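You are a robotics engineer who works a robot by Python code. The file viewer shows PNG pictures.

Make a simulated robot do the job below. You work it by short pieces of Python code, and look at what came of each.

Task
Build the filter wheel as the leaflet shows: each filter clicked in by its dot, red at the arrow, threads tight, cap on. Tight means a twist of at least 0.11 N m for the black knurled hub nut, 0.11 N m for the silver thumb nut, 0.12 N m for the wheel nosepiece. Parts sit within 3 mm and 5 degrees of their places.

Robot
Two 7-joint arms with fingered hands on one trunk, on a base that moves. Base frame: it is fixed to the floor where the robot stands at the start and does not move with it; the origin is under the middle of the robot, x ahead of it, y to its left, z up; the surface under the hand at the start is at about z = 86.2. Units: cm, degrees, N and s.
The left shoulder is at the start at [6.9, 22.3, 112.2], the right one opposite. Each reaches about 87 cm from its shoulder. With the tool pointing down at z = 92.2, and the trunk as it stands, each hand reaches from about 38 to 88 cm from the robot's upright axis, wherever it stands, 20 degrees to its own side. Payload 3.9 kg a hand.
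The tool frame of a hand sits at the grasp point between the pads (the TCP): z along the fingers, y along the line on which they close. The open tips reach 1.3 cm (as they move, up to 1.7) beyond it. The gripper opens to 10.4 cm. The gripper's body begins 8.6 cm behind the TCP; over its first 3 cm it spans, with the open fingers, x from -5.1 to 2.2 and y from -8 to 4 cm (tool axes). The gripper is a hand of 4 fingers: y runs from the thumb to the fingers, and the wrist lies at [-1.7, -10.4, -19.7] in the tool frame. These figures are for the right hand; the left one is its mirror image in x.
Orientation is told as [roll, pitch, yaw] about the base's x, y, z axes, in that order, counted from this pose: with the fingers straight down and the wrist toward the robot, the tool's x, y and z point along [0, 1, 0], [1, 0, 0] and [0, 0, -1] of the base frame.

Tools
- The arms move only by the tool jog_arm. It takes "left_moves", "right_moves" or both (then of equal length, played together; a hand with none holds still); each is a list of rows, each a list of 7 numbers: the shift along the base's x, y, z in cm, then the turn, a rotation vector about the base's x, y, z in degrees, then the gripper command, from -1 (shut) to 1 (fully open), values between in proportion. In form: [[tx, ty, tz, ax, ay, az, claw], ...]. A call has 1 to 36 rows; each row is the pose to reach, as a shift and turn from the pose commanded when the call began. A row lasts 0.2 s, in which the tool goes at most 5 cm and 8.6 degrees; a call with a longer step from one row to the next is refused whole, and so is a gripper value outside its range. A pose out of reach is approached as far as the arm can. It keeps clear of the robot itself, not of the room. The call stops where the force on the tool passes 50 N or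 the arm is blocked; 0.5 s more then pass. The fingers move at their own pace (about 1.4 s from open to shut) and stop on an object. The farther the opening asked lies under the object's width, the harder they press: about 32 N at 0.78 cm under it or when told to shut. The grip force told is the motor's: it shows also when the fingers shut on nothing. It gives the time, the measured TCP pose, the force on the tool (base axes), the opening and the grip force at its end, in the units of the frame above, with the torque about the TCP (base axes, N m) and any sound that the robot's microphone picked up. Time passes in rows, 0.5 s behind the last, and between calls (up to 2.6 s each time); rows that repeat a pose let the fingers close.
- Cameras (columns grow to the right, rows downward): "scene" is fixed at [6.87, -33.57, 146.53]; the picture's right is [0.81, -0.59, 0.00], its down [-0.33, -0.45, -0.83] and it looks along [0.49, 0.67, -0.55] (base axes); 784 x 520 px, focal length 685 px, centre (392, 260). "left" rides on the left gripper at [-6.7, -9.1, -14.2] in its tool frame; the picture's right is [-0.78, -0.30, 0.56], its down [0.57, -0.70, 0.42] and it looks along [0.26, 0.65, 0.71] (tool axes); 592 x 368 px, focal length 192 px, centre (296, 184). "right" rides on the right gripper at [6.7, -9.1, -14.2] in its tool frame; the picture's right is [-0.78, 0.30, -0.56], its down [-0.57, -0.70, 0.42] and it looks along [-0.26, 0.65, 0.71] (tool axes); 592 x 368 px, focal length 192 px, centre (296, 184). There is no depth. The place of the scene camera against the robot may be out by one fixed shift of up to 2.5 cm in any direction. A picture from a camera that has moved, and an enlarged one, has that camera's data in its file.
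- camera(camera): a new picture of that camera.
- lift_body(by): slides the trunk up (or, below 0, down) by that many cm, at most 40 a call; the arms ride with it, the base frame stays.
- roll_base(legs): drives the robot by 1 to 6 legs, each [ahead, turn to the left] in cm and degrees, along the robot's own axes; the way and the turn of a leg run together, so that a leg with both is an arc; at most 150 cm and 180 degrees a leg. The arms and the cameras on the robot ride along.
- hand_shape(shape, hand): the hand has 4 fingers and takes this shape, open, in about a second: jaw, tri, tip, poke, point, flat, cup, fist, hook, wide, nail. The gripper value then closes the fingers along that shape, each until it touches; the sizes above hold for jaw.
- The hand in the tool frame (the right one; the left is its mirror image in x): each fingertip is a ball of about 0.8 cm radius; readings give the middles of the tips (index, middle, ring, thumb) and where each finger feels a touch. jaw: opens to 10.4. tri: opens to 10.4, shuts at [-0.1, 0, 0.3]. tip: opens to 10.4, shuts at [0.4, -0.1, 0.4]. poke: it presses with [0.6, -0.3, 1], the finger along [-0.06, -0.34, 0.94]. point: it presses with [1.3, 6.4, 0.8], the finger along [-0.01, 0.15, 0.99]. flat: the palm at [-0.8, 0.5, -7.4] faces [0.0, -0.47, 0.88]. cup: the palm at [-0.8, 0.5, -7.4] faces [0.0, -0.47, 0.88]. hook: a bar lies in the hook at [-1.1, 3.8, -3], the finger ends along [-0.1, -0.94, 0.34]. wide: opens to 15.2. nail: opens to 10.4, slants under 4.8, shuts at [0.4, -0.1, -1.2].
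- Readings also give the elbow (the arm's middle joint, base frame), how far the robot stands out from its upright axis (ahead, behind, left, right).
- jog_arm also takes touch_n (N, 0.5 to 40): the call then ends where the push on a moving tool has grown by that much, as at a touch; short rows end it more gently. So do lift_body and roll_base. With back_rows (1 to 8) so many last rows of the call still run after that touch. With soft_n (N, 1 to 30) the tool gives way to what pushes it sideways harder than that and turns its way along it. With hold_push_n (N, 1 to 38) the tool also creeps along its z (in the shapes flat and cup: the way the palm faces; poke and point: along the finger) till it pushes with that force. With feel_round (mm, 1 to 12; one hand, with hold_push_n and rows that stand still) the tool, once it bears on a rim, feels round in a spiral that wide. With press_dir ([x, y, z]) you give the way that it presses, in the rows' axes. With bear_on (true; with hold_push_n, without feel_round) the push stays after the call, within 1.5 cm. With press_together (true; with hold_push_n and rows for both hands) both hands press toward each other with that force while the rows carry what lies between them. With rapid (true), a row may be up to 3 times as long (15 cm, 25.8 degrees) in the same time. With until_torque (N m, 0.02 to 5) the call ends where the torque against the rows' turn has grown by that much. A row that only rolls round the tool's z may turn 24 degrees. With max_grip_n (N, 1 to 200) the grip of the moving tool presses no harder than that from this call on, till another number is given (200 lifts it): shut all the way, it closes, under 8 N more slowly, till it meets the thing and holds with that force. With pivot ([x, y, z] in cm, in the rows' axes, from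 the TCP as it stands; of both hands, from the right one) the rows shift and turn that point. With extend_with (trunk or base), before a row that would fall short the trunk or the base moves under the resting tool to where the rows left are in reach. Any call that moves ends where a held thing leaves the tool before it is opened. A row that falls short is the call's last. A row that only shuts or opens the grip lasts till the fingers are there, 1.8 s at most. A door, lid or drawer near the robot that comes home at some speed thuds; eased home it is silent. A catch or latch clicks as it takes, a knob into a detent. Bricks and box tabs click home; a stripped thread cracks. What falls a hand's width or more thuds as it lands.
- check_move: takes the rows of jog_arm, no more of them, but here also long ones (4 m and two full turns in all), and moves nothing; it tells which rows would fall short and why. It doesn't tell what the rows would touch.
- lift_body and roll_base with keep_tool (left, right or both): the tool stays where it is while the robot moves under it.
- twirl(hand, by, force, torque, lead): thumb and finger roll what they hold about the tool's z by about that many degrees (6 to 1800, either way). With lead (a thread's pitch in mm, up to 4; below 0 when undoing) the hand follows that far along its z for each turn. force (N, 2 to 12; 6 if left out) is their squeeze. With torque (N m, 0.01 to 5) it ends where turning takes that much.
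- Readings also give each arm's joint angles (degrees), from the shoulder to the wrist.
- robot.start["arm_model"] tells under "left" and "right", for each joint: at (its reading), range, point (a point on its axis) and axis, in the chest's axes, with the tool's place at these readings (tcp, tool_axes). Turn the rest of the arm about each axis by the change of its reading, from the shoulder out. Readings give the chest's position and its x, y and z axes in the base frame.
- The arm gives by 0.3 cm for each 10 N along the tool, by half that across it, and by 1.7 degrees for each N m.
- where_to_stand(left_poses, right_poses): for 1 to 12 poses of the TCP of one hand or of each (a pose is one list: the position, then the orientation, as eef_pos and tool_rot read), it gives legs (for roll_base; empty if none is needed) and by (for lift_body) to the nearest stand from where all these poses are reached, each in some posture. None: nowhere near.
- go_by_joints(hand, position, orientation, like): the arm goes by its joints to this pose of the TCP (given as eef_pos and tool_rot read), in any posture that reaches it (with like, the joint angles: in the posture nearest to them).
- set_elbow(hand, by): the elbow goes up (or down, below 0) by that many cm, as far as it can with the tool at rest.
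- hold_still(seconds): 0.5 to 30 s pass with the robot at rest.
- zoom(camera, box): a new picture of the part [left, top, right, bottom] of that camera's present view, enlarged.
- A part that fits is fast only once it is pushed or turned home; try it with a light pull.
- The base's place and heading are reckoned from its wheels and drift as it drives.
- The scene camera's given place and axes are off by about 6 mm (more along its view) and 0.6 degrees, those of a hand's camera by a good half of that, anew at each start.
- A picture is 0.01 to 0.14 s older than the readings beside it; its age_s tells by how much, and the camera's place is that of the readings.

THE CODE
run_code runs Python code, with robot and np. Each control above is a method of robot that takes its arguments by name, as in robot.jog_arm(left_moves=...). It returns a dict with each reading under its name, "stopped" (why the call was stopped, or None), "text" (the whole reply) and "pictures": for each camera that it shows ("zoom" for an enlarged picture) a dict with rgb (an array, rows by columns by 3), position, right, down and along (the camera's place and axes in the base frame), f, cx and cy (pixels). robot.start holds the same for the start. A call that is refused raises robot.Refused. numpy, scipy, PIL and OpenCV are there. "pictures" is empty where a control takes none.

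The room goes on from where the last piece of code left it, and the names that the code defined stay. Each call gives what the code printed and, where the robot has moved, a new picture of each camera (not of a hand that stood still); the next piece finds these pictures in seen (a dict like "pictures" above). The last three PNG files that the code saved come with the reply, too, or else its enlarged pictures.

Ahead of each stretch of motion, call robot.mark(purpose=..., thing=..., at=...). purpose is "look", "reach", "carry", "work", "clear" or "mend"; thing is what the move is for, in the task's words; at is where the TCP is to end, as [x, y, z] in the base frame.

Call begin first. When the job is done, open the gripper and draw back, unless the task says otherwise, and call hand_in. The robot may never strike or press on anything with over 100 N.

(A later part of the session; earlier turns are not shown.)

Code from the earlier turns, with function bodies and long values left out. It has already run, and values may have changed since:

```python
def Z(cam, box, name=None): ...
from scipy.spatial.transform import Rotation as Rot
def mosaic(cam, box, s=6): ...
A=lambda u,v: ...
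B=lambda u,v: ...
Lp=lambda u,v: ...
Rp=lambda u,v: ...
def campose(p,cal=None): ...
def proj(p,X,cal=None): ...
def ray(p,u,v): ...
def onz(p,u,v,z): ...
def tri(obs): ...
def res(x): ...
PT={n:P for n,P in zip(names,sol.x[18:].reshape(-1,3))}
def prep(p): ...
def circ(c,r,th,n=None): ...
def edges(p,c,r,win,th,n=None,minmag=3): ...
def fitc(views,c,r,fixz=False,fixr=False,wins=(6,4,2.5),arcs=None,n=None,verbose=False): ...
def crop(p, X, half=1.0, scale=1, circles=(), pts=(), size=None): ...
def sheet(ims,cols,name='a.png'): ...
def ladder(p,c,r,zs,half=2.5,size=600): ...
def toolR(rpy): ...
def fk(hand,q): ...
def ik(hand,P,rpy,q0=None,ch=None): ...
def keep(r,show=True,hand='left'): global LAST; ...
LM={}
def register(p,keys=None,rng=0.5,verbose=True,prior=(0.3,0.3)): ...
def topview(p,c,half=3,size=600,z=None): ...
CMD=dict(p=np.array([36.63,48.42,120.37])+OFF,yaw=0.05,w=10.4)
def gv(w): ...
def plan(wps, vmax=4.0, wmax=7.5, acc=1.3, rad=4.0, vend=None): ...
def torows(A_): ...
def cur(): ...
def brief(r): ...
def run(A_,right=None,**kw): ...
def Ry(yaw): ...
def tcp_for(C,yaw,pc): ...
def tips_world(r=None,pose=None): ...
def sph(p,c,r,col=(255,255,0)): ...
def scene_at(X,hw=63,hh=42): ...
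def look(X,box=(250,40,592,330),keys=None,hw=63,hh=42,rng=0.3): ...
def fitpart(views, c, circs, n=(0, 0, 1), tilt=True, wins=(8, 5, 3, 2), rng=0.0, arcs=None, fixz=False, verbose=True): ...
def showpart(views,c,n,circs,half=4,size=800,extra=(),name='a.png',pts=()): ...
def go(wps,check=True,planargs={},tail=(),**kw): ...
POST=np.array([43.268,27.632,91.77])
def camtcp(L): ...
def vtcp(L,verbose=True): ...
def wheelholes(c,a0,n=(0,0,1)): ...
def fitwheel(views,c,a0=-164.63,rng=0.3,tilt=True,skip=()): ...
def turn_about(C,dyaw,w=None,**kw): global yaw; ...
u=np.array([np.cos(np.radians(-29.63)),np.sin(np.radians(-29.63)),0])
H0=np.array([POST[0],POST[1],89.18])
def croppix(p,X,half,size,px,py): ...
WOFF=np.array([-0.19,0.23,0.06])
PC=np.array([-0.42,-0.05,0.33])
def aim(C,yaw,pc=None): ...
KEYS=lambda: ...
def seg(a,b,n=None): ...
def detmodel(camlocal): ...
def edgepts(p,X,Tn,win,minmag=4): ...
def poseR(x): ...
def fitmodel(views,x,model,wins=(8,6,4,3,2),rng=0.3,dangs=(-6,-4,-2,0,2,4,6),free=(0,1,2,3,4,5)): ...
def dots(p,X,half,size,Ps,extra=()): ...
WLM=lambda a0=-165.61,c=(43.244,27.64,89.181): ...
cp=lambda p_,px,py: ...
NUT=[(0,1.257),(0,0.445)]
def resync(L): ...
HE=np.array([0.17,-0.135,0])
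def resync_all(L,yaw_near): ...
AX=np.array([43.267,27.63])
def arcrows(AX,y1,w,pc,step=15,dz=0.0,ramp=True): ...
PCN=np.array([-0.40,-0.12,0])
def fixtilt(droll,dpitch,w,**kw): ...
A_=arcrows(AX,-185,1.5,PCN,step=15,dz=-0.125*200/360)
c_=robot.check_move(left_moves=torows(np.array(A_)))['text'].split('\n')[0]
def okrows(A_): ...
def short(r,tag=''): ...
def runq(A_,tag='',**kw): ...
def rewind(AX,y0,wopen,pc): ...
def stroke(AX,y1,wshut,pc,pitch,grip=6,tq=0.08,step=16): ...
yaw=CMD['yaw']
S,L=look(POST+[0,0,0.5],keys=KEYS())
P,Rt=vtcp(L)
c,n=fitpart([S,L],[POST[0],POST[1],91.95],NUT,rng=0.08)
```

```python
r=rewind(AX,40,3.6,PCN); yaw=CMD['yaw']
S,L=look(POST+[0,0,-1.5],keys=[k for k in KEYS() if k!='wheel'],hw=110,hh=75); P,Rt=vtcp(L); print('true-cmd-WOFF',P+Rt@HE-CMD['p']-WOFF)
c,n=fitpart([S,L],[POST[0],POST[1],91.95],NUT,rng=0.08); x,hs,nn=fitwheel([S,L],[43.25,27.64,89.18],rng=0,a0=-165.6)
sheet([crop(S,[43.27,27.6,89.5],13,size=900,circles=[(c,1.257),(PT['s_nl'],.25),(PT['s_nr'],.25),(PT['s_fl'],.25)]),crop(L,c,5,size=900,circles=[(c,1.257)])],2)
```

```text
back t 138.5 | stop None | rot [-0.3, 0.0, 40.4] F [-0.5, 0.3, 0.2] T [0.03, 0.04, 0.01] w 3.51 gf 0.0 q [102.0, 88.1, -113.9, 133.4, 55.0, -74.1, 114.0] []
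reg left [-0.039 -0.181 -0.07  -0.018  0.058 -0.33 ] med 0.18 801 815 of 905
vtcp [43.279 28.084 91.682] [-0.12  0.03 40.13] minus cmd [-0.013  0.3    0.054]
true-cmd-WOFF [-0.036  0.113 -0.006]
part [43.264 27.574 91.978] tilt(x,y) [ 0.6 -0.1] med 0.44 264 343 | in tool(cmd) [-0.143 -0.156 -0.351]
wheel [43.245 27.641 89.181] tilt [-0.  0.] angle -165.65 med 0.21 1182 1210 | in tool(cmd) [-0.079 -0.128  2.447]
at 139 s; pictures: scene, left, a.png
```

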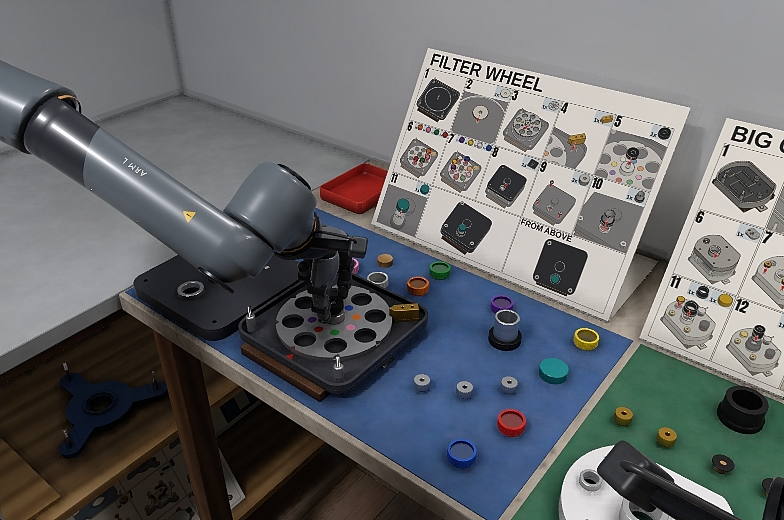

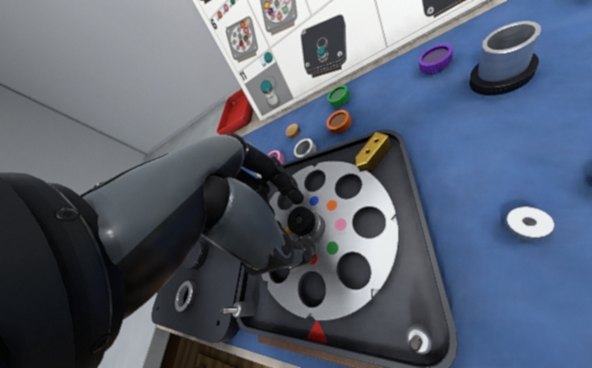

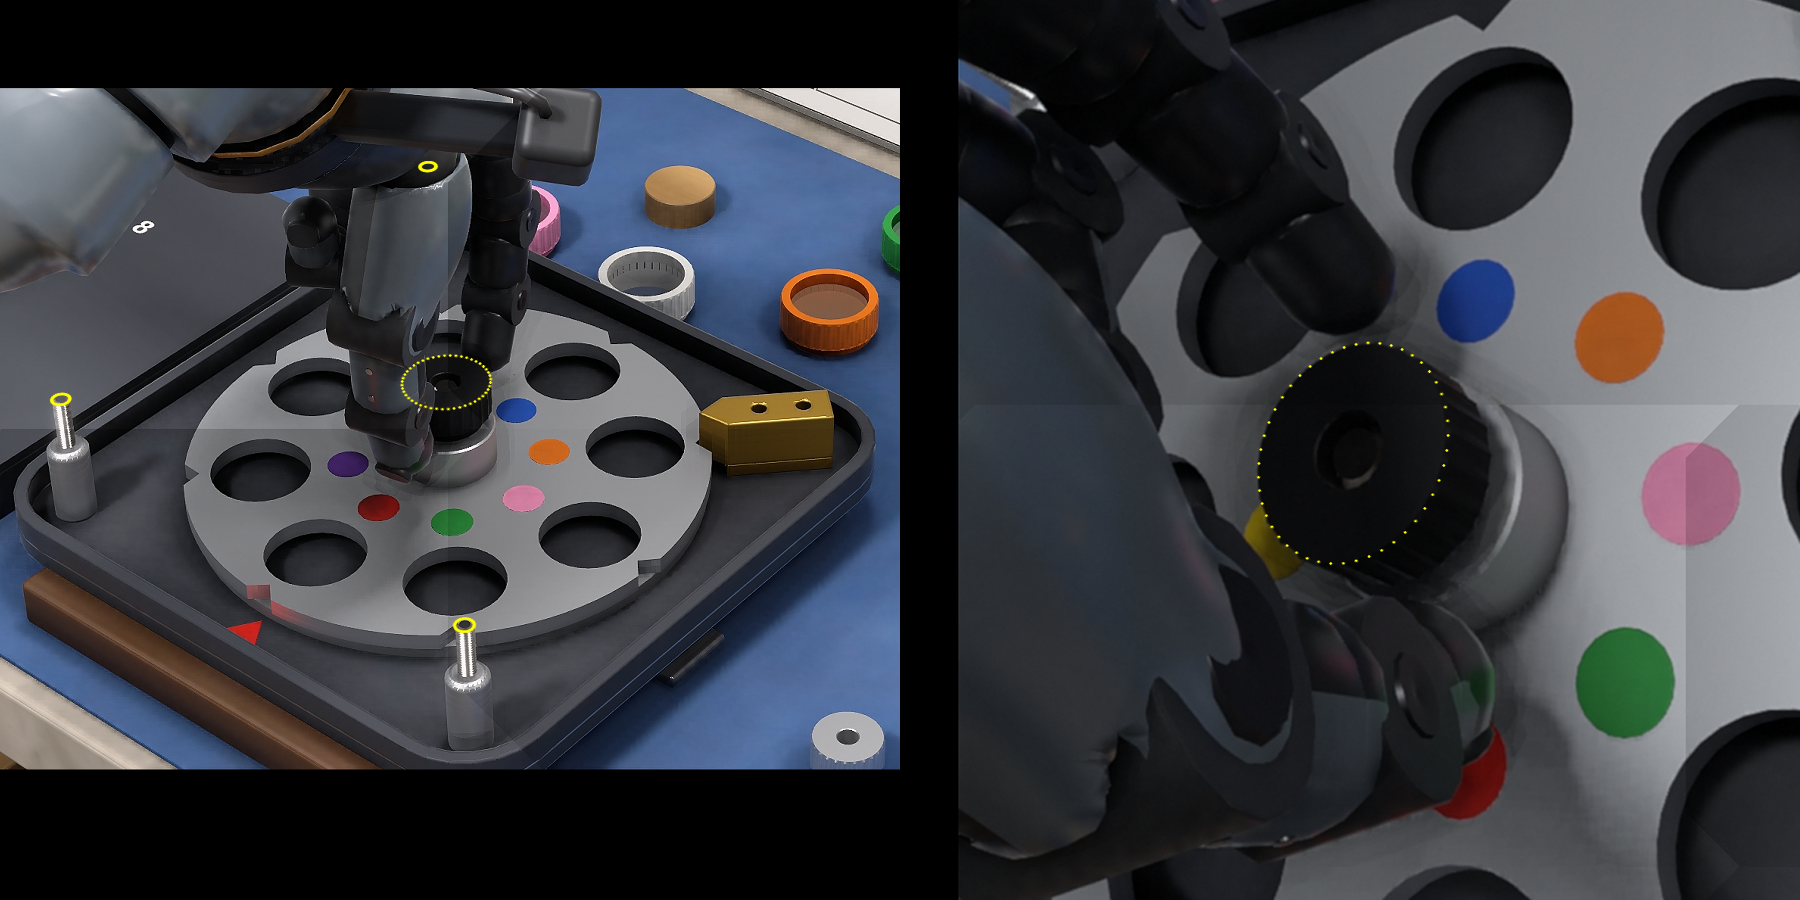

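```python
r=stroke(AX,-190,1.5,PCN,0.125,grip=8,tq=0.08,step=10); print(r['text'])
```

```text
turn t 144.2 | stop stopped in row 20 (left hand): the torque grew by the amount asked; the commanded pose is now the measured one | rot [0.0, -0.2, -131.8] F [-0.7, 2.0, 0.6] T [0.0, 0.02, 0.06] w 2.18 gf 8.2 q [91.8, 70.1, -94.4, 81.6, 142.5, -90.3, -108.5] []
time_s: 144.2
left_eef_pos: [43.52, 27.35, 91.58]
left_tool_rot: [0.0, -0.2, -131.8]
left_ft_force: [-0.7, 2.0, 0.6]
left_torque: [0.0, 0.02, 0.06]
left_gripper_width: 2.18
left_gripper_force: 8.2
left_shape: tip
left_fingertips: [[-0.84, 1.6, 0.37], [1.14, -0.31, -5.62], [3.0, -0.38, -6.43], [-0.02, -1.97, 0.32]]
left_touch: [[-0.67, 1.09, 0.42], -, -, [0.0, -1.45, 0.29]]
left_joint angles: [91.8, 70.1, -94.4, 81.6, 142.5, -90.3, -108.5]
left_elbow: [19.0, 41.9, 120.25]
right_eef_pos: [36.61, -31.58, 107.06]
right_tool_rot: [0.0, 0.1, 0.1]
right_ft_force: [-0.4, -0.5, 0.1]
right_torque: [0.01, -0.01, 0.01]
right_gripper_width: 10.38
right_gripper_force: 0.1
right_shape: jaw
right_fingertips: [[1.23, 5.99, 0.35], [-1.13, 5.98, 0.41], [-3.51, 6.08, -0.03], [-0.06, -5.96, 0.15]]
right_joint angles: [72.6, 120.6, -58.7, 119.9, -77.2, 60.1, -156.0]
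right_elbow: [-4.46, -48.42, 124.29]
left joints allow a turn about the tool's z of: [90.0, -250.0]
trunk travel left (down, up): [-56.9, 37.1]
robot x, y, heading: [-9.98, 0.11, -0.1]
stands out: [67.2, 23.5, 49.5, 56.0]
chest position: [-9.89, 0.03, 111.67]
chest axes: [[1.0, 0.002, 0.0], [-0.002, 1.0, -0.0003], [0.0, 0.0003, 1.0]]
stopped in row 20 (left hand): the torque grew by the amount asked; the commanded pose is now the measured one
at 144 s; pictures: scene, left
```

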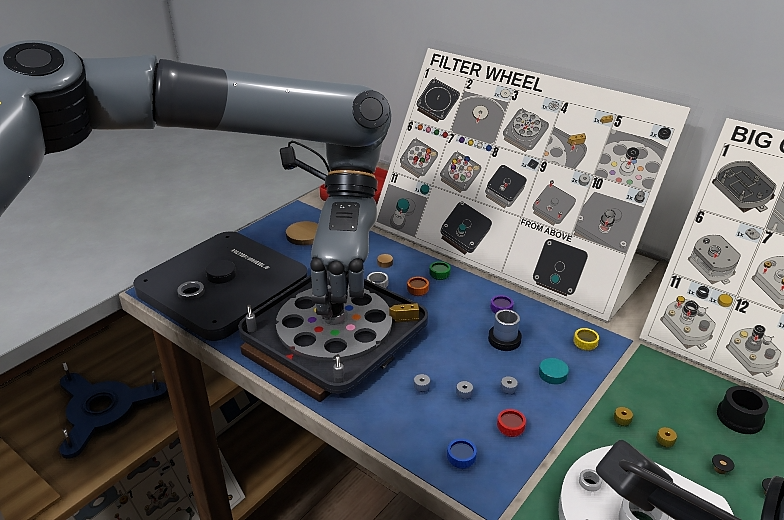

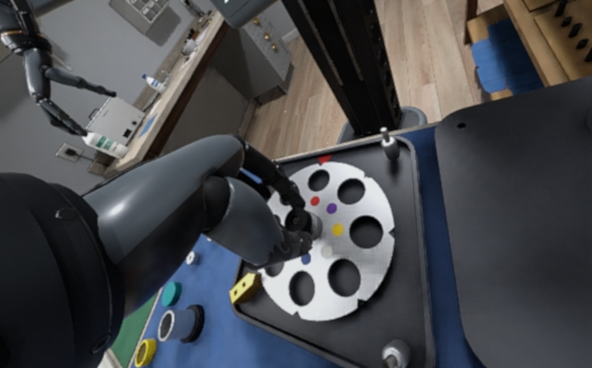

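```python
S,L=look(POST+[0,0,0.5],keys=KEYS()); P,Rt=resync_all(L,-131.8)
pcm=Ry(CMD['yaw']).T@(np.array([*AX,CMD['p'][2]])-CMD['p']-WOFF); pcm[2]=0; print(pcm)
r=runq([[*CMD['p'],CMD['yaw'],1.5]],'squeeze',max_grip_n=15)
A_=arcrows(AX,CMD['yaw']-72,1.5,pcm,step=4,ramp=False,dz=-0.02); assert okrows(A_)
r=runq(A_,'tighten',until_torque=0.115); print(r['left_fingertips'],r.get('left_touch'))
```

```text
reg left [-0.368  0.038 -0.09  -0.04   0.128 -0.173] med 0.16 564 585 of 748
cmd -> [43.538 27.181 91.583] -131.69
[-0.206 -0.11   0.   ]
squeeze t 144.7 | stop None | rot [-0.1, -0.2, -131.7] F [-1.0, 2.2, 0.6] T [-0.02, 0.07, 0.13] w 2.2 gf 15.5 q [91.8, 70.2, -94.5, 81.6, 142.5, -90.3, -108.5] []
tighten t 149.2 | stop None | rot [-0.2, 0.2, 156.3] F [5.2, 4.8, 0.8] T [0.0, -0.06, 0.08] w 2.2 gf 15.2 q [93.7, 60.2, -94.6, 88.6, 117.5, -110.6, -159.3] []
[[-0.74, 1.56, 0.26], [1.14, -0.31, -5.62], [3.0, -0.38, -6.43], [-0.06, -1.87, 0.2]] [[-0.54, 1.09, 0.36], None, None, [-0.08, -1.28, 0.26]]
at 149 s; pictures: scene, left, 1009_zoom.png, 1010_zoom.png, 1011_zoom.png
```

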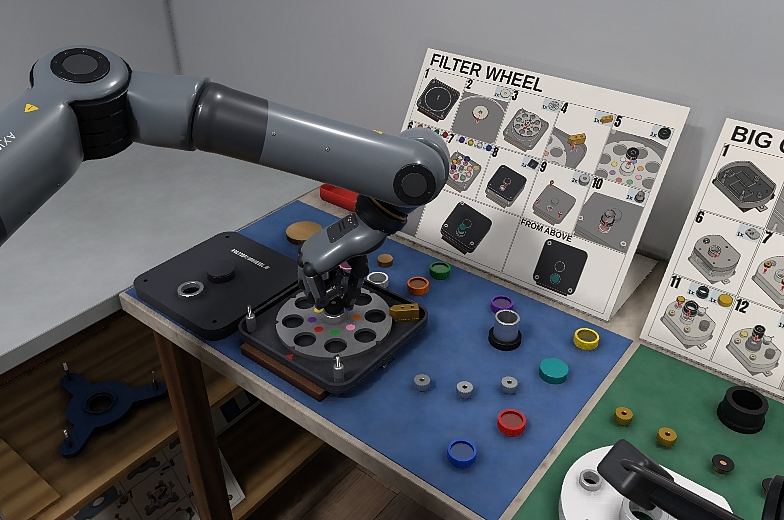

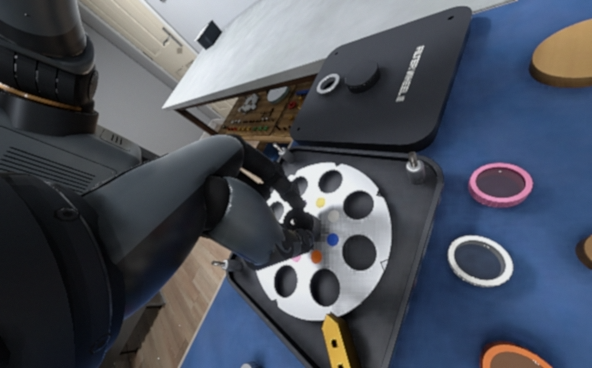

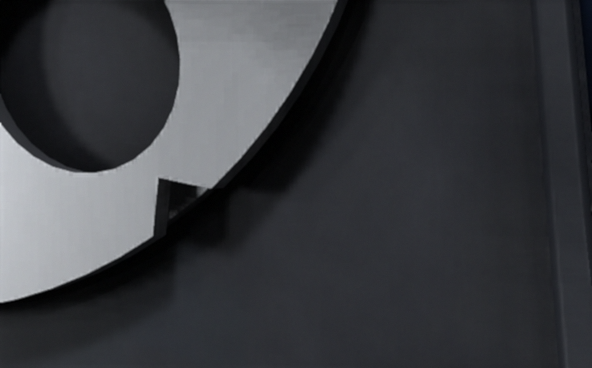

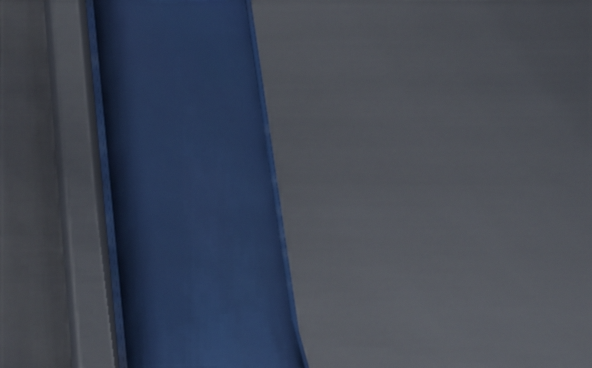

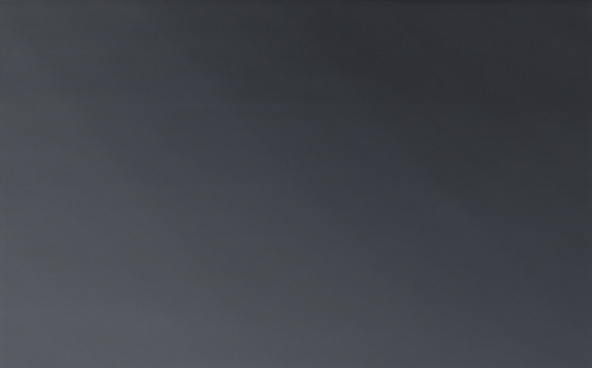

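```python
r=rewind(AX,-10,3.6,PCN); yaw=CMD['yaw']
S,L=look(POST+[0,0,-0.5],keys=[k for k in KEYS() if k!='wheel'],hw=80,hh=55); P,Rt=vtcp(L); print('true-cmd-WOFF',P+Rt@HE-CMD['p']-WOFF)
c,n=fitpart([S,L],[POST[0],POST[1],91.9],NUT,rng=0.08); x,hs,nn=fitwheel([S,L],[43.25,27.64,89.18],rng=0,a0=-165.6); print('nut in true tool',Rt.T@(c-P)-HE)
ims=[crop(p_,c-[0,0,0.8],2.6,size=800,circles=[(c,1.257)]) for p_ in (S,L)]
sheet([(255*(i/255.)**0.6).astype(np.uint8) for i in ims],2)
```

```text
back t 153.7 | stop None | rot [0.0, -0.2, -9.9] F [-0.2, 0.2, 0.0] T [0.04, 0.01, -0.01] w 3.88 gf 0.0 q [101.1, 100.7, -116.5, 132.1, 58.7, -38.4, 57.2] []
reg left [-0.231 -0.217 -0.258 -0.062 -0.075 -0.136] med 0.19 632 656 of 1013
vtcp [43.564 27.778 91.635] [  0.03  -0.25 -10.03] minus cmd [-0.081  0.005  0.072]
true-cmd-WOFF [ 0.006 -0.034  0.012]
part [43.245 27.6   91.947] tilt(x,y) [ 0.4 -0.6] med 0.49 349 422 | in tool(cmd) [-0.24  -0.364 -0.384]
wheel [43.24  27.635 89.184] tilt [ 0.02 -0.01] angle -165.63 med 0.24 1175 1210 | in tool(cmd) [-0.206 -0.375  2.379]
nut in true tool [-0.401 -0.147 -0.313]
at 154 s; pictures: scene, left, a.png
```

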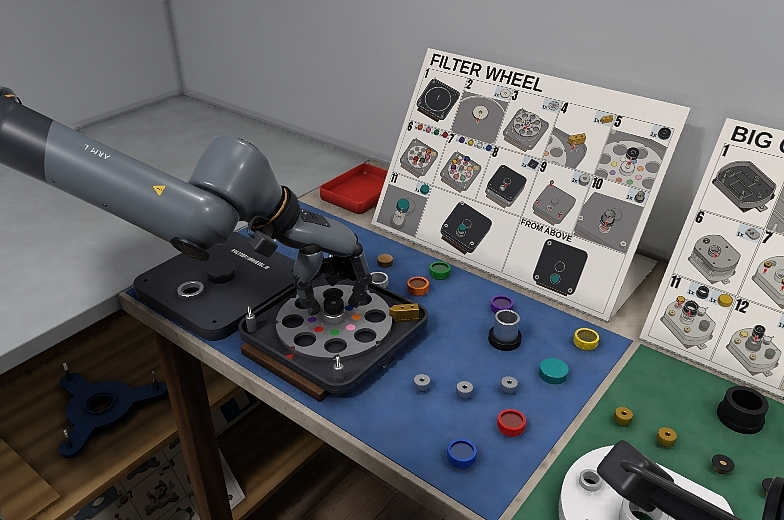

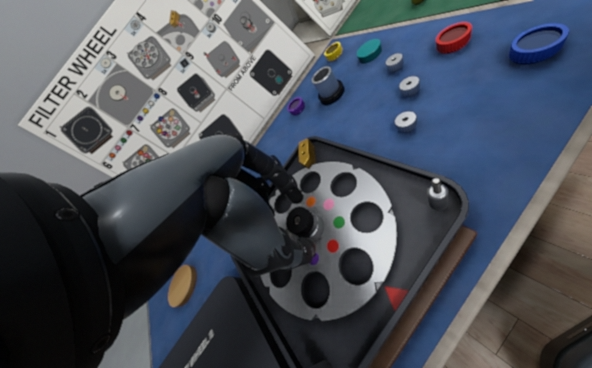

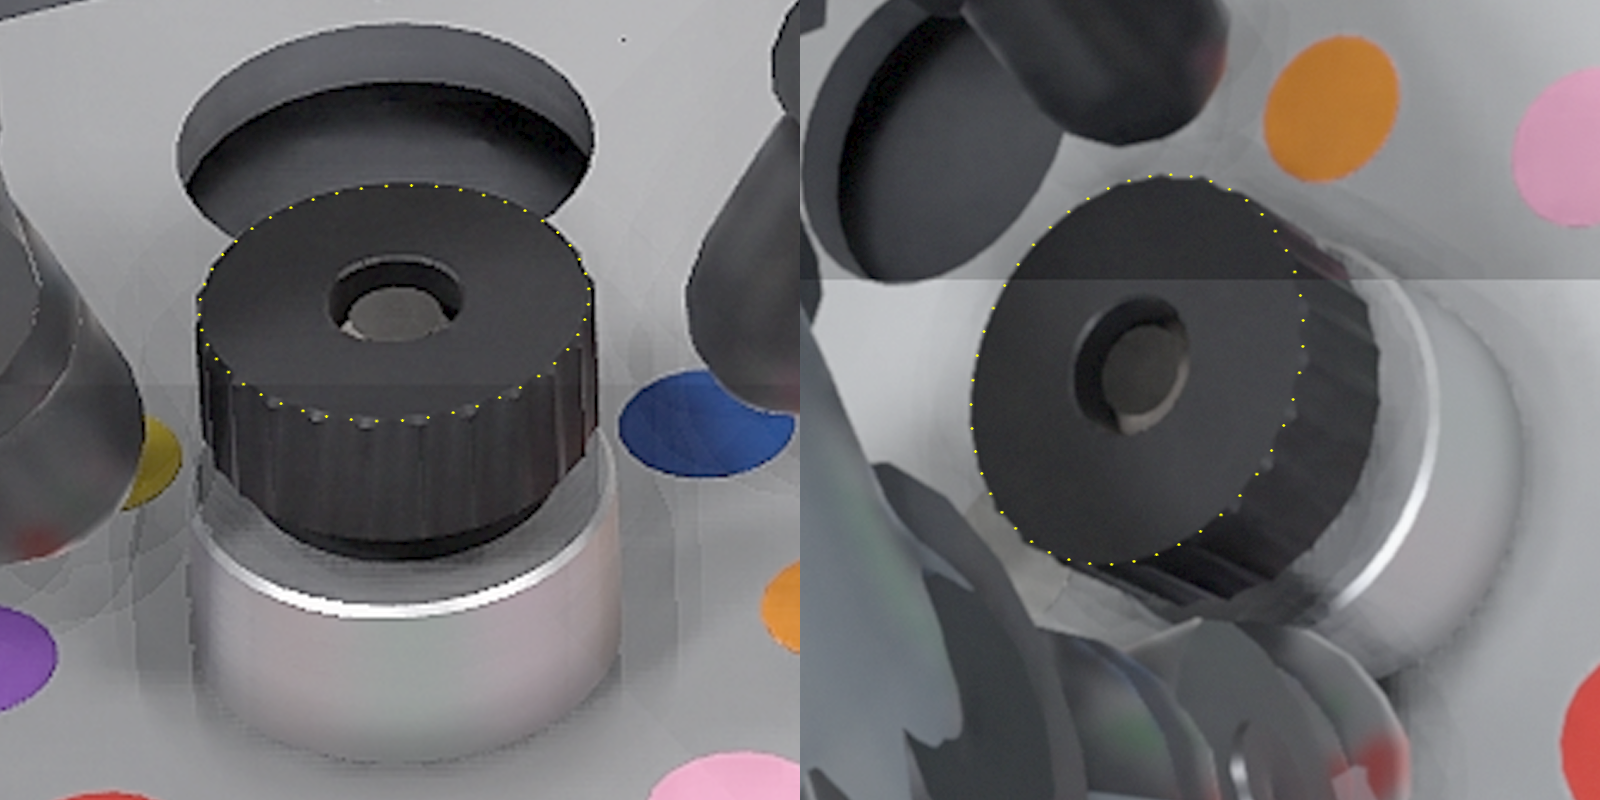

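```python
r=runq([[*CMD['p'],CMD['yaw'],1.0],[*CMD['p'],CMD['yaw'],1.0],[*CMD['p'],CMD['yaw'],1.0]],'squeeze',max_grip_n=28); print(r['text'].split('right_eef')[0])
Sa=scene_at(POST); T0=r['left_torque'][2]
if T0<0.14:
    A_=arcrows(AX,CMD['yaw']-37.5,1.0,PCN,step=2.5,ramp=False,dz=-0.01); assert okrows(A_)
    r=runq(A_,'tighten',until_torque=round(0.175-T0,3)); print(r['left_fingertips'],r.get('left_touch'))
Sb=scene_at(POST)
ims=[crop(p_,c-[0,0,0.8],2.6,size=800) for p_ in (Sa,Sb)]
sheet([(255*(i/255.)**0.6).astype(np.uint8) for i in ims],2)
```

```text
squeeze t 155.4 | stop None | rot [0.0, -0.3, -9.9] F [-2.0, -0.9, -0.3] T [0.0, 0.04, 0.03] w 2.24 gf 24.9 q [101.1, 100.7, -116.5, 132.1, 58.5, -38.4, 57.4] []
time_s: 155.4
left_eef_pos: [43.68, 27.98, 91.72]
left_tool_rot: [0.0, -0.3, -9.9]
left_ft_force: [-2.0, -0.9, -0.3]
left_mean force: [-1.56, -0.31, -0.06]
left_torque: [0.0, 0.04, 0.03]
left_gripper_width: 2.24
left_gripper_force: 24.9
left_shape: tip
left_fingertips: [[-0.85, 1.65, 0.24], [1.17, -0.3, -5.61], [3.02, -0.61, -6.25], [0.11, -1.89, 0.23]]
left_touch: [[-0.7, 1.09, 0.32], -, -, [-0.08, -1.41, 0.19]]
left_joint angles: [101.1, 100.7, -116.5, 132.1, 58.5, -38.4, 57.4]
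left_elbow: [5.02, 48.5, 122.35]

tighten t 156.9 | stop stopped in row 3 (left hand): the torque grew by the amount asked; the commanded pose is now the measured one | rot [0.0, -0.1, -15.8] F [-0.7, -0.3, 0.2] T [0.03, -0.01, 0.15] w 2.01 gf 28.0 q [101.4, 101.1, -116.1, 131.0, 64.5, -35.5, 47.4] []
[[-0.85, 1.65, 0.24], [1.09, -0.17, -5.69], [3.09, -0.42, -6.4], [0.02, -1.85, 0.27]] [[-0.71, 1.24, 0.3], None, None, [-0.11, -1.28, 0.29]]
at 157 s; pictures: scene, left, a.png
```

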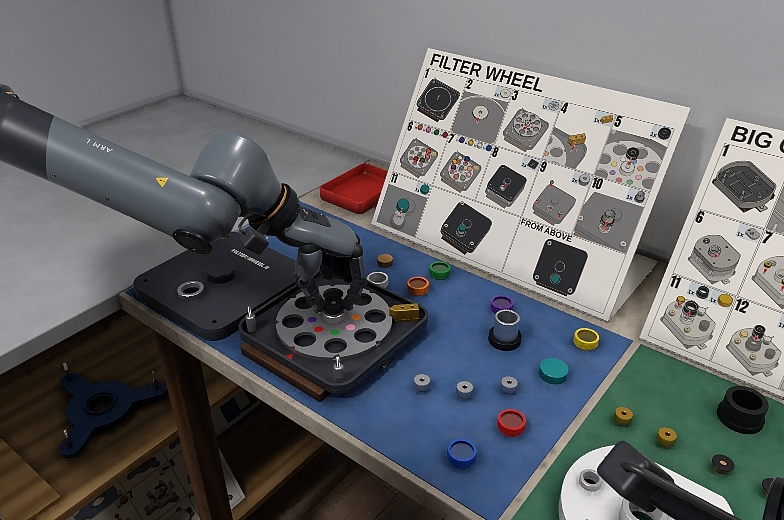

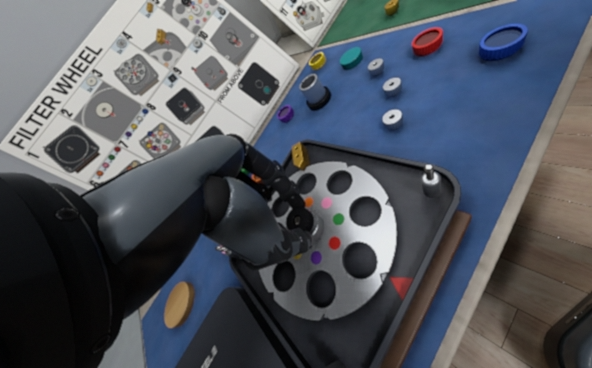

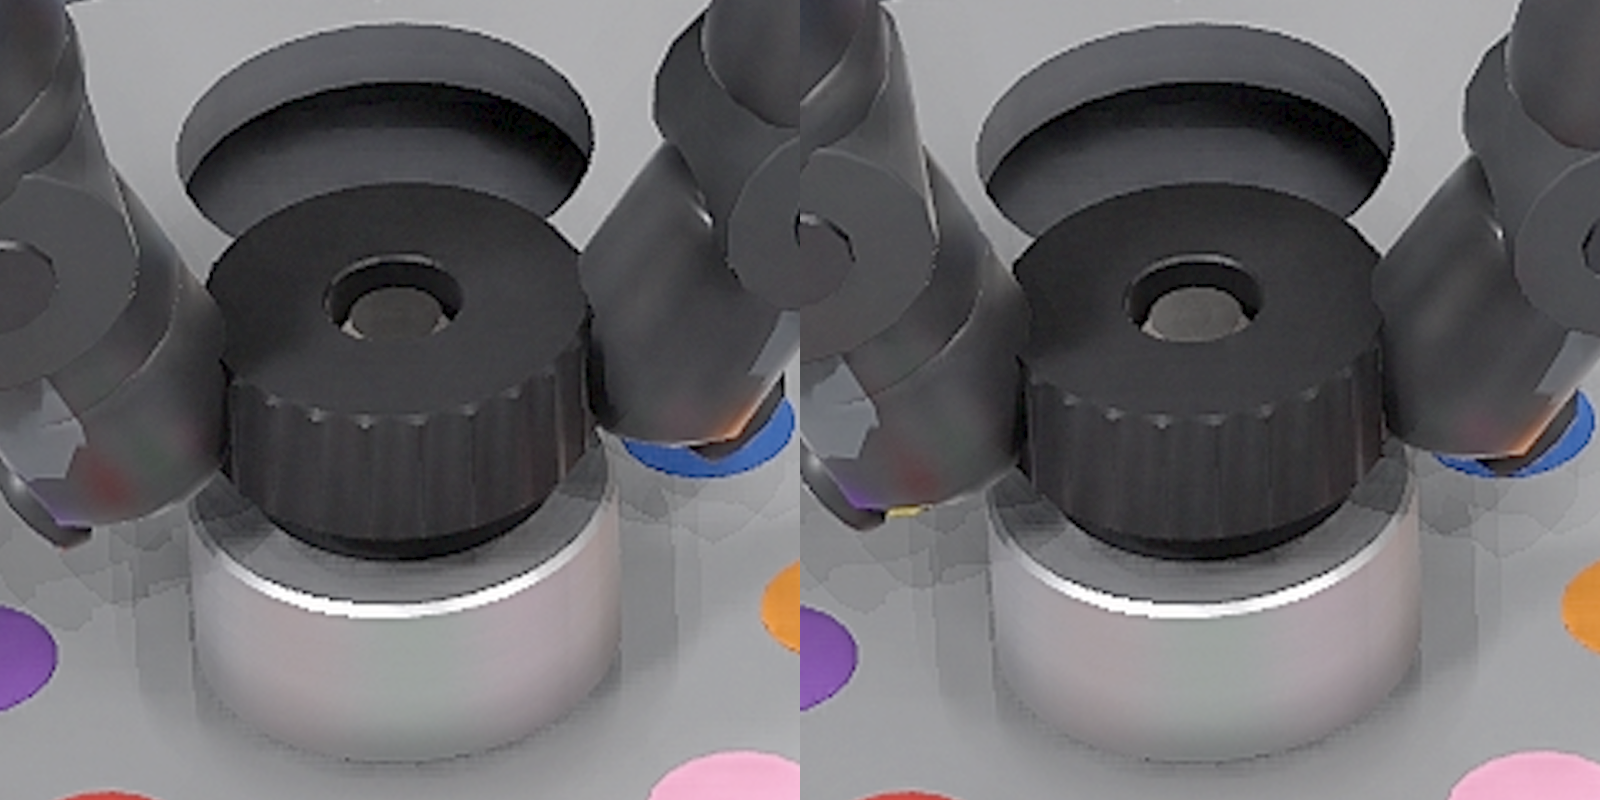

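```python
WCEN=np.array([43.245,27.637,89.182]); WA=-165.63
ORDER=['orange','pink','green','red','purple','yellow','white','blue']
HAZ={'red':0,'green':45,'pink':90,'orange':135,'blue':180,'white':225,'yellow':270,'purple':315}
HOLE={n:WCEN+5.405*np.array([np.cos(np.radians(WA+a)),np.sin(np.radians(WA+a)),0]) for n,a in HAZ.items()}
def handspheres(w):
    i=np.array([-0.88,w/2+0.78,0.39]); t=np.array([0,-w/2-0.85,0.28])
    S_=[(i,0.8),(i+[0,.55,.5],.4),(i+[0,.4,-.6],.8),(i+[0,.8,-1.2],.9),(i+[0,1.2,-2.5],.9),(i+[0,1.5,-3.9],1.1),
        (t,.85),(t+[0,-.6,.5],.45),(t+[0,-.6,-1],.9),(t+[0,-1.2,-1.9],1.05),(t+[0,-1.5,-3.5],1.0),(t+[0,-1.9,-5.3],1.5)]
    return np.array([s[0] for s in S_]),np.array([s[1] for s in S_])
def clear(C,yaw,w,obs):
    X,rr=handspheres(w); X=(X-PC)@Ry(yaw).T+C; best=9
    for (ox,oy,orad,otop) in obs:
        dr=np.maximum(np.hypot(X[:,0]-ox,X[:,1]-oy)-orad,0); dz=np.maximum(X[:,2]-otop,0); best=min(best,(np.hypot(dr,dz)-rr).min())
    return best
fixed=[(43.26,27.63,1.4,90.5),(43.26,27.63,1.28,91.95)]+[(*PT[s][:2],.3,92.3) for s in('s_fl','s_nl','s_nr')]+[(*PT[s][:2],.6,90.6) for s in('s_fl','s_nl','s_nr')]
fixed+=[(*(H0+uu*u)[:2],rr_,90.25) for uu,rr_ in((7.6,.3),(8.2,.66),(9,.66),(9.8,.66),(10.6,.75))]
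ys=list(range(-130,41,10)); print('      ',' '.join('%5d'%y for y in ys))
for k,n in enumerate(ORDER):
    obs=fixed+[(*HOLE[m][:2],1.58,90.18) for m in ORDER[:k]]
    print('%6s'%n,' '.join('%5.2f'%clear(HOLE[n]+[0,0,0.8],y,3.9,obs) for y in ys))
    q=np.array([25,79,-18,114,101,-66,-27.]); o=[]
    for y in ys:
        q_,e,mg,el=ik('left',HOLE[n]+[0,0,1.2],[0,0,y],q); o.append('%5s'%('X' if e>.3 else int(mg)))
    print('  marg',' '.join(o))
print('picks')
for k,n in enumerate(ORDER):
    obs=[(*PT[m][:2],1.58,87.7) for m in ORDER[k+1:]]+[(*PT[m][:2],1,87.7) for m in('n1','n2','n3')]+[(60.75,13.44,2.15,87.5),(60.75,13.44,1.6,90.3),(61.07,5.16,1.8,87.5),(58.7,37.58,1.25,87.3),(52.85,52.06,2.6,87.3),(48.57,36.99,.6,92.3)]
    e1=np.array([0.9642,0.2652]); e2=np.array([-0.2652,0.9642])
    obs+=[(*(POST[:2]+8.9*e1+t*e2),.5,89.1) for t in np.arange(-8.4,8.5,.4)]
    print('%6s'%n,' '.join('%5.2f'%clear(PT[n]-[0,0,0.25],y,4.1,obs) for y in ys))
```

```text
-130  -120  -110  -100   -90   -80   -70   -60   -50   -40   -30   -20   -10     0    10    20    30    40
orange  1.66  2.04  2.36  2.23  1.85  1.44  1.00  0.55  0.09 -0.45 -0.85 -0.87 -0.80 -0.57 -0.09  0.38  0.84  1.28
  marg    18    22    26    30    35    40    43    38    33    29    26    23    22    20    20    19    20    21
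  pink -0.85 -0.83 -0.46 -0.01 -0.17 -0.68 -0.91 -0.71 -0.20  0.44  1.12  1.58  1.10  0.61  0.07 -0.37 -0.75 -0.80
  marg    22    25    29    33    38    37    33    28    24    21    18    16    15    14    13    13    13    14
 green -0.44 -0.83 -0.85 -0.47  0.12  0.79  1.48  1.34  0.86  0.34 -0.17 -0.56 -0.80 -0.80 -0.80 -0.66 -0.23  0.24
  marg    24    27    31    35    33    28    24    20    16    13    10     8     7     6     6     6     5     6
   red  0.45  1.13  1.58  1.10  0.61  0.07 -0.37 -0.75 -0.80 -0.80 -0.80 -0.45  0.00  0.13 -0.29 -0.41 -0.33  0.04
  marg    24    27    30    34    30    26    22    18    14    10     7     5     4     3     2     2     2     2
purple  0.34 -0.17 -0.56 -0.80 -0.80 -0.80 -0.66 -0.23  0.24 -0.11 -0.38 -0.40 -0.19  0.32  0.92  1.51  1.25  0.77
  marg    22    24    27    31    35    31    27    23    19    15    12     9     8     6     5     4     4     4
yellow -0.80 -0.80 -0.45  0.00  0.14 -0.29 -0.41 -0.34  0.03  0.61  1.20  1.48  1.01  0.53  0.05 -0.41 -0.79 -0.85
  marg    18    21    25    28    32    37    37    32    28    24    20    17    15    13    12    11    11    11
 white -0.11 -0.39 -0.40 -0.20  0.29  0.90  1.49  1.25  0.77  0.28 -0.19 -0.61 -0.85 -0.85 -0.85 -0.66 -0.24  0.17
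  marg    15    19    23    27    31    36    41    40    36    31    27    24    22    20    19    18    18    18
  blue  0.34 -0.17 -0.56 -0.80 -0.80 -0.80 -0.66 -0.79 -0.85 -0.85 -0.83 -0.46 -0.01 -0.15 -0.67 -0.91 -0.72 -0.22
  marg    15    19    23    28    32    37    42    43    38    33    30    27    25    23    22    22    22    23
picks
orange  0.60  1.09  1.58  2.08  2.17  1.60  1.09  0.67  0.42  0.35  0.48  0.78  0.60  0.16 -0.18 -0.32 -0.23  0.07
  pink -0.90 -0.78 -0.34  0.17  0.55  0.25  0.14  0.21  0.47  0.90  1.11  0.82  0.70  0.15 -0.46 -0.90 -1.01 -0.99
 green  6.23  6.27  5.64  4.97  4.35  3.81  3.38  3.11  3.02  3.13  3.42  3.40  3.38  3.55  3.90  4.39  4.98  5.63
   red  0.86  0.86  1.07  1.46  1.76  1.60  1.65  1.91  2.35  2.91  2.55  2.03  1.65  1.44  1.43  1.61  1.37  0.94
purple  0.10  0.07  0.32  0.79  1.33  1.86  2.39  2.89  3.40  3.90  4.15  3.67  3.18  2.64  2.07  1.44  0.80  0.29
yellow  2.66  3.20  3.80  4.37  4.87  5.35  4.66  4.08  3.66  3.43  3.43  2.91  2.40  2.02  1.80  1.77  1.92  2.25
 white -0.90 -0.90 -0.48  0.03  0.61  1.22  1.86  1.27  0.60 -0.04 -0.57 -0.76 -0.88 -0.90 -0.90 -0.90 -0.90 -0.90
  blue  3.81  3.86  4.10  4.50  5.03  5.65  6.32  6.88  7.44  7.94  8.05  7.45  6.80  6.17  5.57  5.03  4.58  4.26
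at 157 s; pictures: none, as the robot has not moved
```

```python
ys=list(range(-200,-119,5))+list(range(20,76,5)); print('      ',' '.join('%5d'%y for y in ys))
for k,n in ((4,'purple'),(7,'blue')):
    obs=fixed+[(*HOLE[m][:2],1.58,90.18) for m in ORDER[:k]]
    for w in (3.9,3.4):
        print('%6s'%n,' '.join('%5.2f'%clear(HOLE[n]+[0,0,0.8],y,w,obs) for y in ys))
    o=[]
    for y in ys:
        q_,e,mg,el=ik('left',HOLE[n]+[0,0,1.2],[0,0,y],np.array([90,63,-93,79,134,-103,-128.]) if y<0 else np.array([65,86,-73,133,51,-85,107.])); o.append('%5s'%('X' if e>.3 else int(mg)))
    print('  marg',' '.join(o))
```

```text
-200  -195  -190  -185  -180  -175  -170  -165  -160  -155  -150  -145  -140  -135  -130  -125  -120    20    25    30    35    40    45    50    55    60    65    70    75
purple -0.83 -0.69 -0.46 -0.19  0.12  0.44  0.78  1.13  1.47  1.58  1.34  1.10  0.86  0.61  0.34  0.07 -0.17  1.51  1.48  1.25  1.01  0.77  0.53  0.28  0.05 -0.19 -0.41 -0.61 -0.79
purple -0.60 -0.49 -0.30 -0.07  0.20  0.50  0.81  1.13  1.45  1.55  1.33  1.11  0.88  0.63  0.38  0.14 -0.09  1.51  1.46  1.24  1.02  0.80  0.58  0.36  0.15 -0.06 -0.25 -0.44 -0.58
  marg    11    12    12    12    12    13    14    14    15    16    17    18    20    21    23    24    26     4     4     4     4     4     4     4     4     5     6     8     9
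  blue -0.45 -0.23  0.00  0.24  0.13 -0.12 -0.30 -0.39 -0.42 -0.41 -0.35 -0.21  0.01  0.29  0.34  0.07 -0.17 -0.91 -0.87 -0.72 -0.49 -0.22  0.09  0.28  0.05 -0.19 -0.41 -0.61 -0.79
  blue -0.35 -0.16  0.04  0.25  0.26  0.03 -0.15 -0.26 -0.31 -0.30 -0.22 -0.08  0.12  0.37  0.38  0.14 -0.09 -0.66 -0.63 -0.52 -0.33 -0.10  0.17  0.36  0.15 -0.06 -0.25 -0.44 -0.58
  marg     3     5     5     5     5     5     5     6     6     7     9    10    12    13    15    17    19    21    21    21    22    22    23    24    25    27    25    24    23
at 157 s; pictures: none, as the robot has not moved
```

```python
LM['wheel']=WLM(WA,WCEN)
S,L=look(POST+[0,0,0.5],keys=KEYS()); P,Rt=resync_all(L,-16)
robot.mark(purpose='clear',thing='hub nut',at=[45,27.8,95])
p=CMD['p'].copy(); r=runq([[*p,CMD['yaw'],4.1]],'open')
PCF=np.array([-0.41,-0.10,0.33])
FIL=[(0,1.257),(0,1.54)]
def reach_filter(n,y2,zlift=95.0):
    global yaw
    p=CMD['p'].copy(); T=aim(PT[n]-[0,0,0.27],y2,PCF); y0=CMD['yaw']
    robot.mark(purpose='reach',thing=n+' filter',at=[float(a) for a in T])
    r=go([[p[0],p[1],zlift,y0,4.1],[T[0],T[1],zlift-1.5,y2,4.1],[*T,y2,4.1]],planargs=dict(vend=0.65,rad=3,acc=1.1,wmax=8)); yaw=y2
    return r
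r=reach_filter('orange',-72,95.5)
S,L=look(PT['orange'],keys=KEYS()); P,Rt=vtcp(L); print('filter in true tool',Rt.T@(PT['orange']-P)-HE)
sheet([crop(p_,PT['orange'],4,size=600) for p_ in (S,L)],2)
```

```text
reg left [-0.231 -0.229 -0.072  0.018 -0.094 -0.049] med 0.18 1222 1252 of 1570
cmd -> [43.672 27.732 91.579] -15.66
open t 158.4 | stop None | rot [0.0, -0.1, -16.0] F [-0.1, -0.4, -0.2] T [0.0, 0.01, 0.03] w 4.28 gf 0.0 q [101.4, 101.1, -116.1, 131.0, 64.9, -35.4, 46.8] []
t 161.6 stop None | pos(w) [58.85 28.92 87.8 ] rot [-0.2, -0.1, -71.9] | cmd [59.029 28.834 87.684] -72.0 | F [-0.1, -0.1, 0.1] T [-0.03, 0.0, -0.02] | w 4.28 gf 0.0
    left_fingertips: [[-0.97, 2.67, 0.35], [1.12, -0.46, -4.53], [2.98, -0.68, -5.43], [-0.02, -3.03, 0.25]]
    left_joint angles: [82.8, 55.7, -87.5, 51.0, 139.4, -66.5, -71.9]
    left joints allow a turn about the tool's z of: [10.0, -50.0]
reg left [-0.155 -0.273 -0.048 -0.077  0.079 -0.039] med 0.31 832 933 of 1185
vtcp [58.728 28.787 87.805] [ -0.2   -0.16 -72.05] minus cmd [-0.301 -0.047  0.121]
filter in true tool [-0.389 -0.194  0.121]
at 162 s; pictures: scene, left, a.png
```

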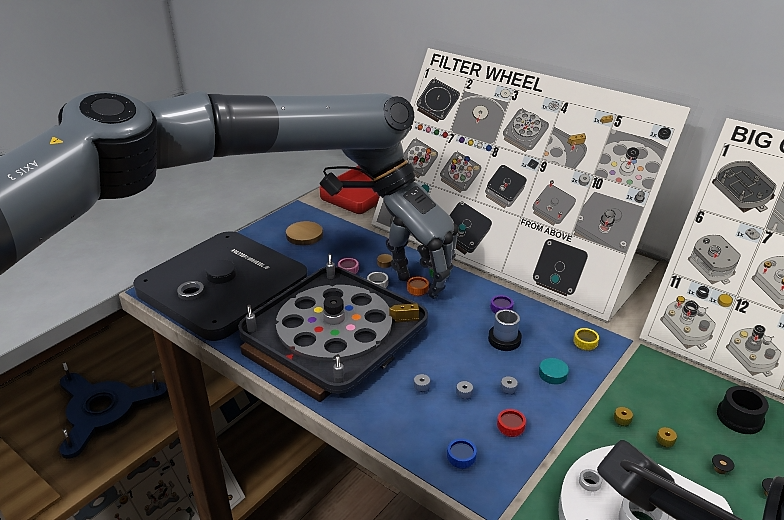

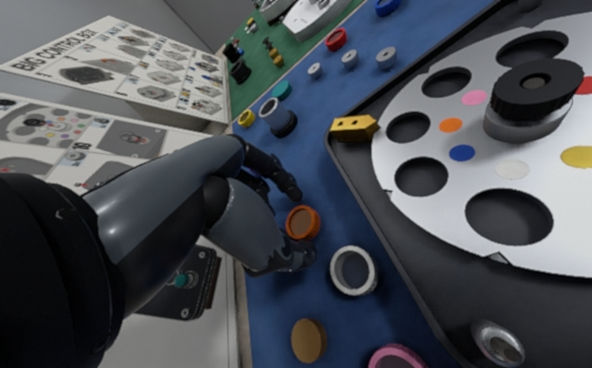

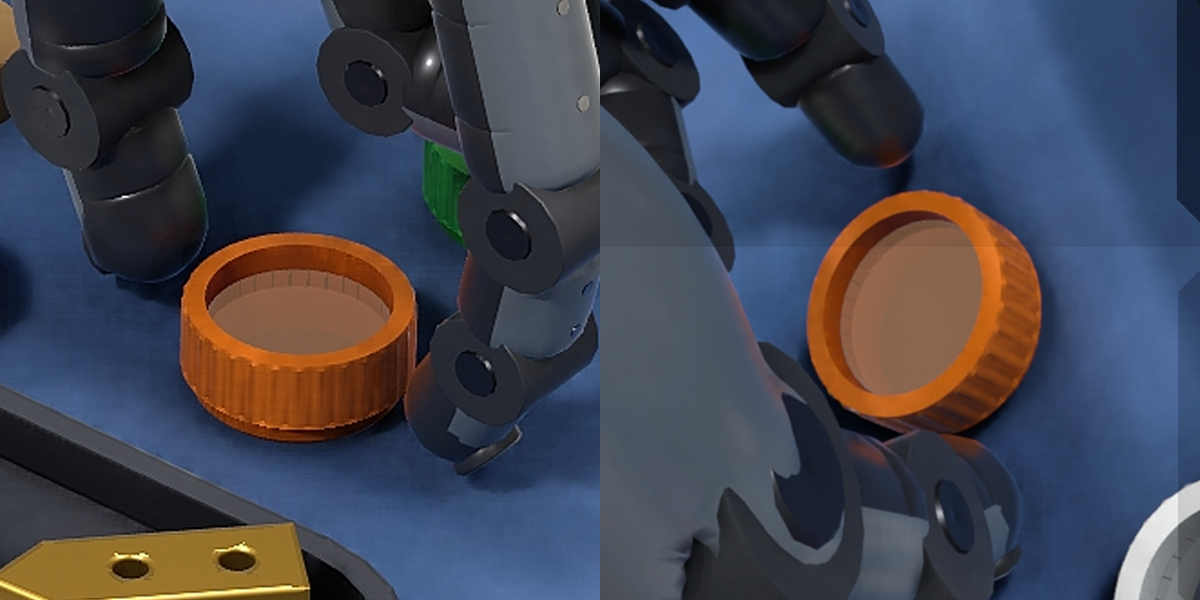

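```python
def grip_filter(n,dz=0.0,F=9):
    p=CMD['p']+[0,0,dz]; r=runq([[*p,CMD['yaw'],2.0]]*1+([[*p,CMD['yaw'],2.0]] if dz else []),'grip',max_grip_n=F); print(r['left_fingertips'][0],r['left_fingertips'][3],r.get('left_touch'))
    LM.pop(n,None)
    S,L=look(PT[n],keys=KEYS()); c,nn=fitpart([S,L],PT[n],FIL,rng=0.25); return S,L,c,nn
def carry_filter(n,c,nn,y2,zc=95.0):
    global yaw
    b=c-1.42*nn; pcb=Ry(CMD['yaw']).T@(b-CMD['p']-WOFF); T=aim(HOLE[n]+[0,0,0.4],y2,pcb); p=CMD['p'].copy()
    robot.mark(purpose='carry',thing=n+' filter',at=[float(T[0]),float(T[1]),90.2])
    r=go([[p[0],p[1],zc,CMD['yaw'],2.0],[T[0],T[1],zc,y2,2.0],[*T,y2,2.0]],planargs=dict(vend=0.65,rad=3,acc=1.0,vmax=3.6,wmax=7.5)); yaw=y2
    if r['stopped']: raise RuntimeError('stopped')
    return check_filter(n,1.82)
def check_filter(n,h,rng=0.35):
    S,L=look(HOLE[n]+[0,0,1],keys=KEYS()); P,Rt=vtcp(L); c,nn=fitpart([S,L],HOLE[n]+[0,0,h],FIL,rng=rng); e=c-1.42*nn-HOLE[n]; print('spigot end - hole',e,'top over wheel',(c[2]-WCEN[2]).round(3),'top in true tool',Rt.T@(c-P)-HE)
    showpart([S,L],c,nn,FIL+[(-1.0,1.55)],extra=[(HOLE[n],1.431,(0,255,255))],size=700)
    return S,L,c,nn,e
S,L,c,nn=grip_filter('orange',dz=-0.1)
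if nn[2]>np.cos(np.radians(4)): S,L,c,nn,e=carry_filter('orange',c,nn,-72,zc=94)
else: showpart([S,L],c,nn,FIL)
```

```text
grip t 162.4 | stop None | rot [-0.2, -0.1, -71.9] F [0.1, 0.5, 0.2] T [-0.03, 0.01, -0.02] w 3.16 gf 9.1 q [82.6, 56.0, -87.5, 51.3, 139.3, -66.4, -71.9] []
[-0.95, 2.14, 0.43] [0.02, -2.34, 0.23] [[-0.84, 1.44, 0.35], None, None, [-0.09, -1.44, 0.31]]
reg left [-0.4   -0.164 -0.013 -0.074 -0.07  -0.049] med 0.33 641 738 of 982
part [58.447 28.918 87.695] tilt(x,y) [-0.1  0. ] med 0.19 425 462 | in tool(cmd) [-0.528 -0.26  -0.111]
t 164.7 stop None | pos(w) [48.21 24.58 91.  ] rot [-0.2, -0.1, -72.0] | cmd [48.475 24.8   90.891] -72.0 | F [0.0, 0.5, 0.4] T [0.04, -0.01, 0.01] | w 2.69 gf 8.8
    left_fingertips: [[-0.84, 1.98, 0.37], [1.08, -0.23, -5.83], [3.02, -0.41, -6.39], [0.08, -2.23, 0.27]]
    left_touch: [[-0.81, 1.46, 0.45], -, -, [-0.03, -1.53, 0.22]]
    left_joint angles: [90.6, 80.5, -95.0, 96.7, 135.3, -51.1, -55.4]
    left joints allow a turn about the tool's z of: [140.0, -30.0]
reg left [-0.215 -0.218 -0.028 -0.066 -0.117 -0.09 ] med 0.25 1127 1162 of 1205
vtcp [48.037 24.727 91.002] [ -0.17  -0.19 -72.05] minus cmd [-0.438 -0.072  0.112]
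part [47.886 24.83  91.03 ] tilt(x,y) [ 0.2 -0.9] med 0.44 328 395 | in tool(cmd) [-0.551 -0.211 -0.139]
spigot end - hole [-0.014 -0.031  0.428] top over wheel 1.848 top in true tool [-0.282 -0.009 -0.028]
at 165 s; pictures: scene, left, a.png
```

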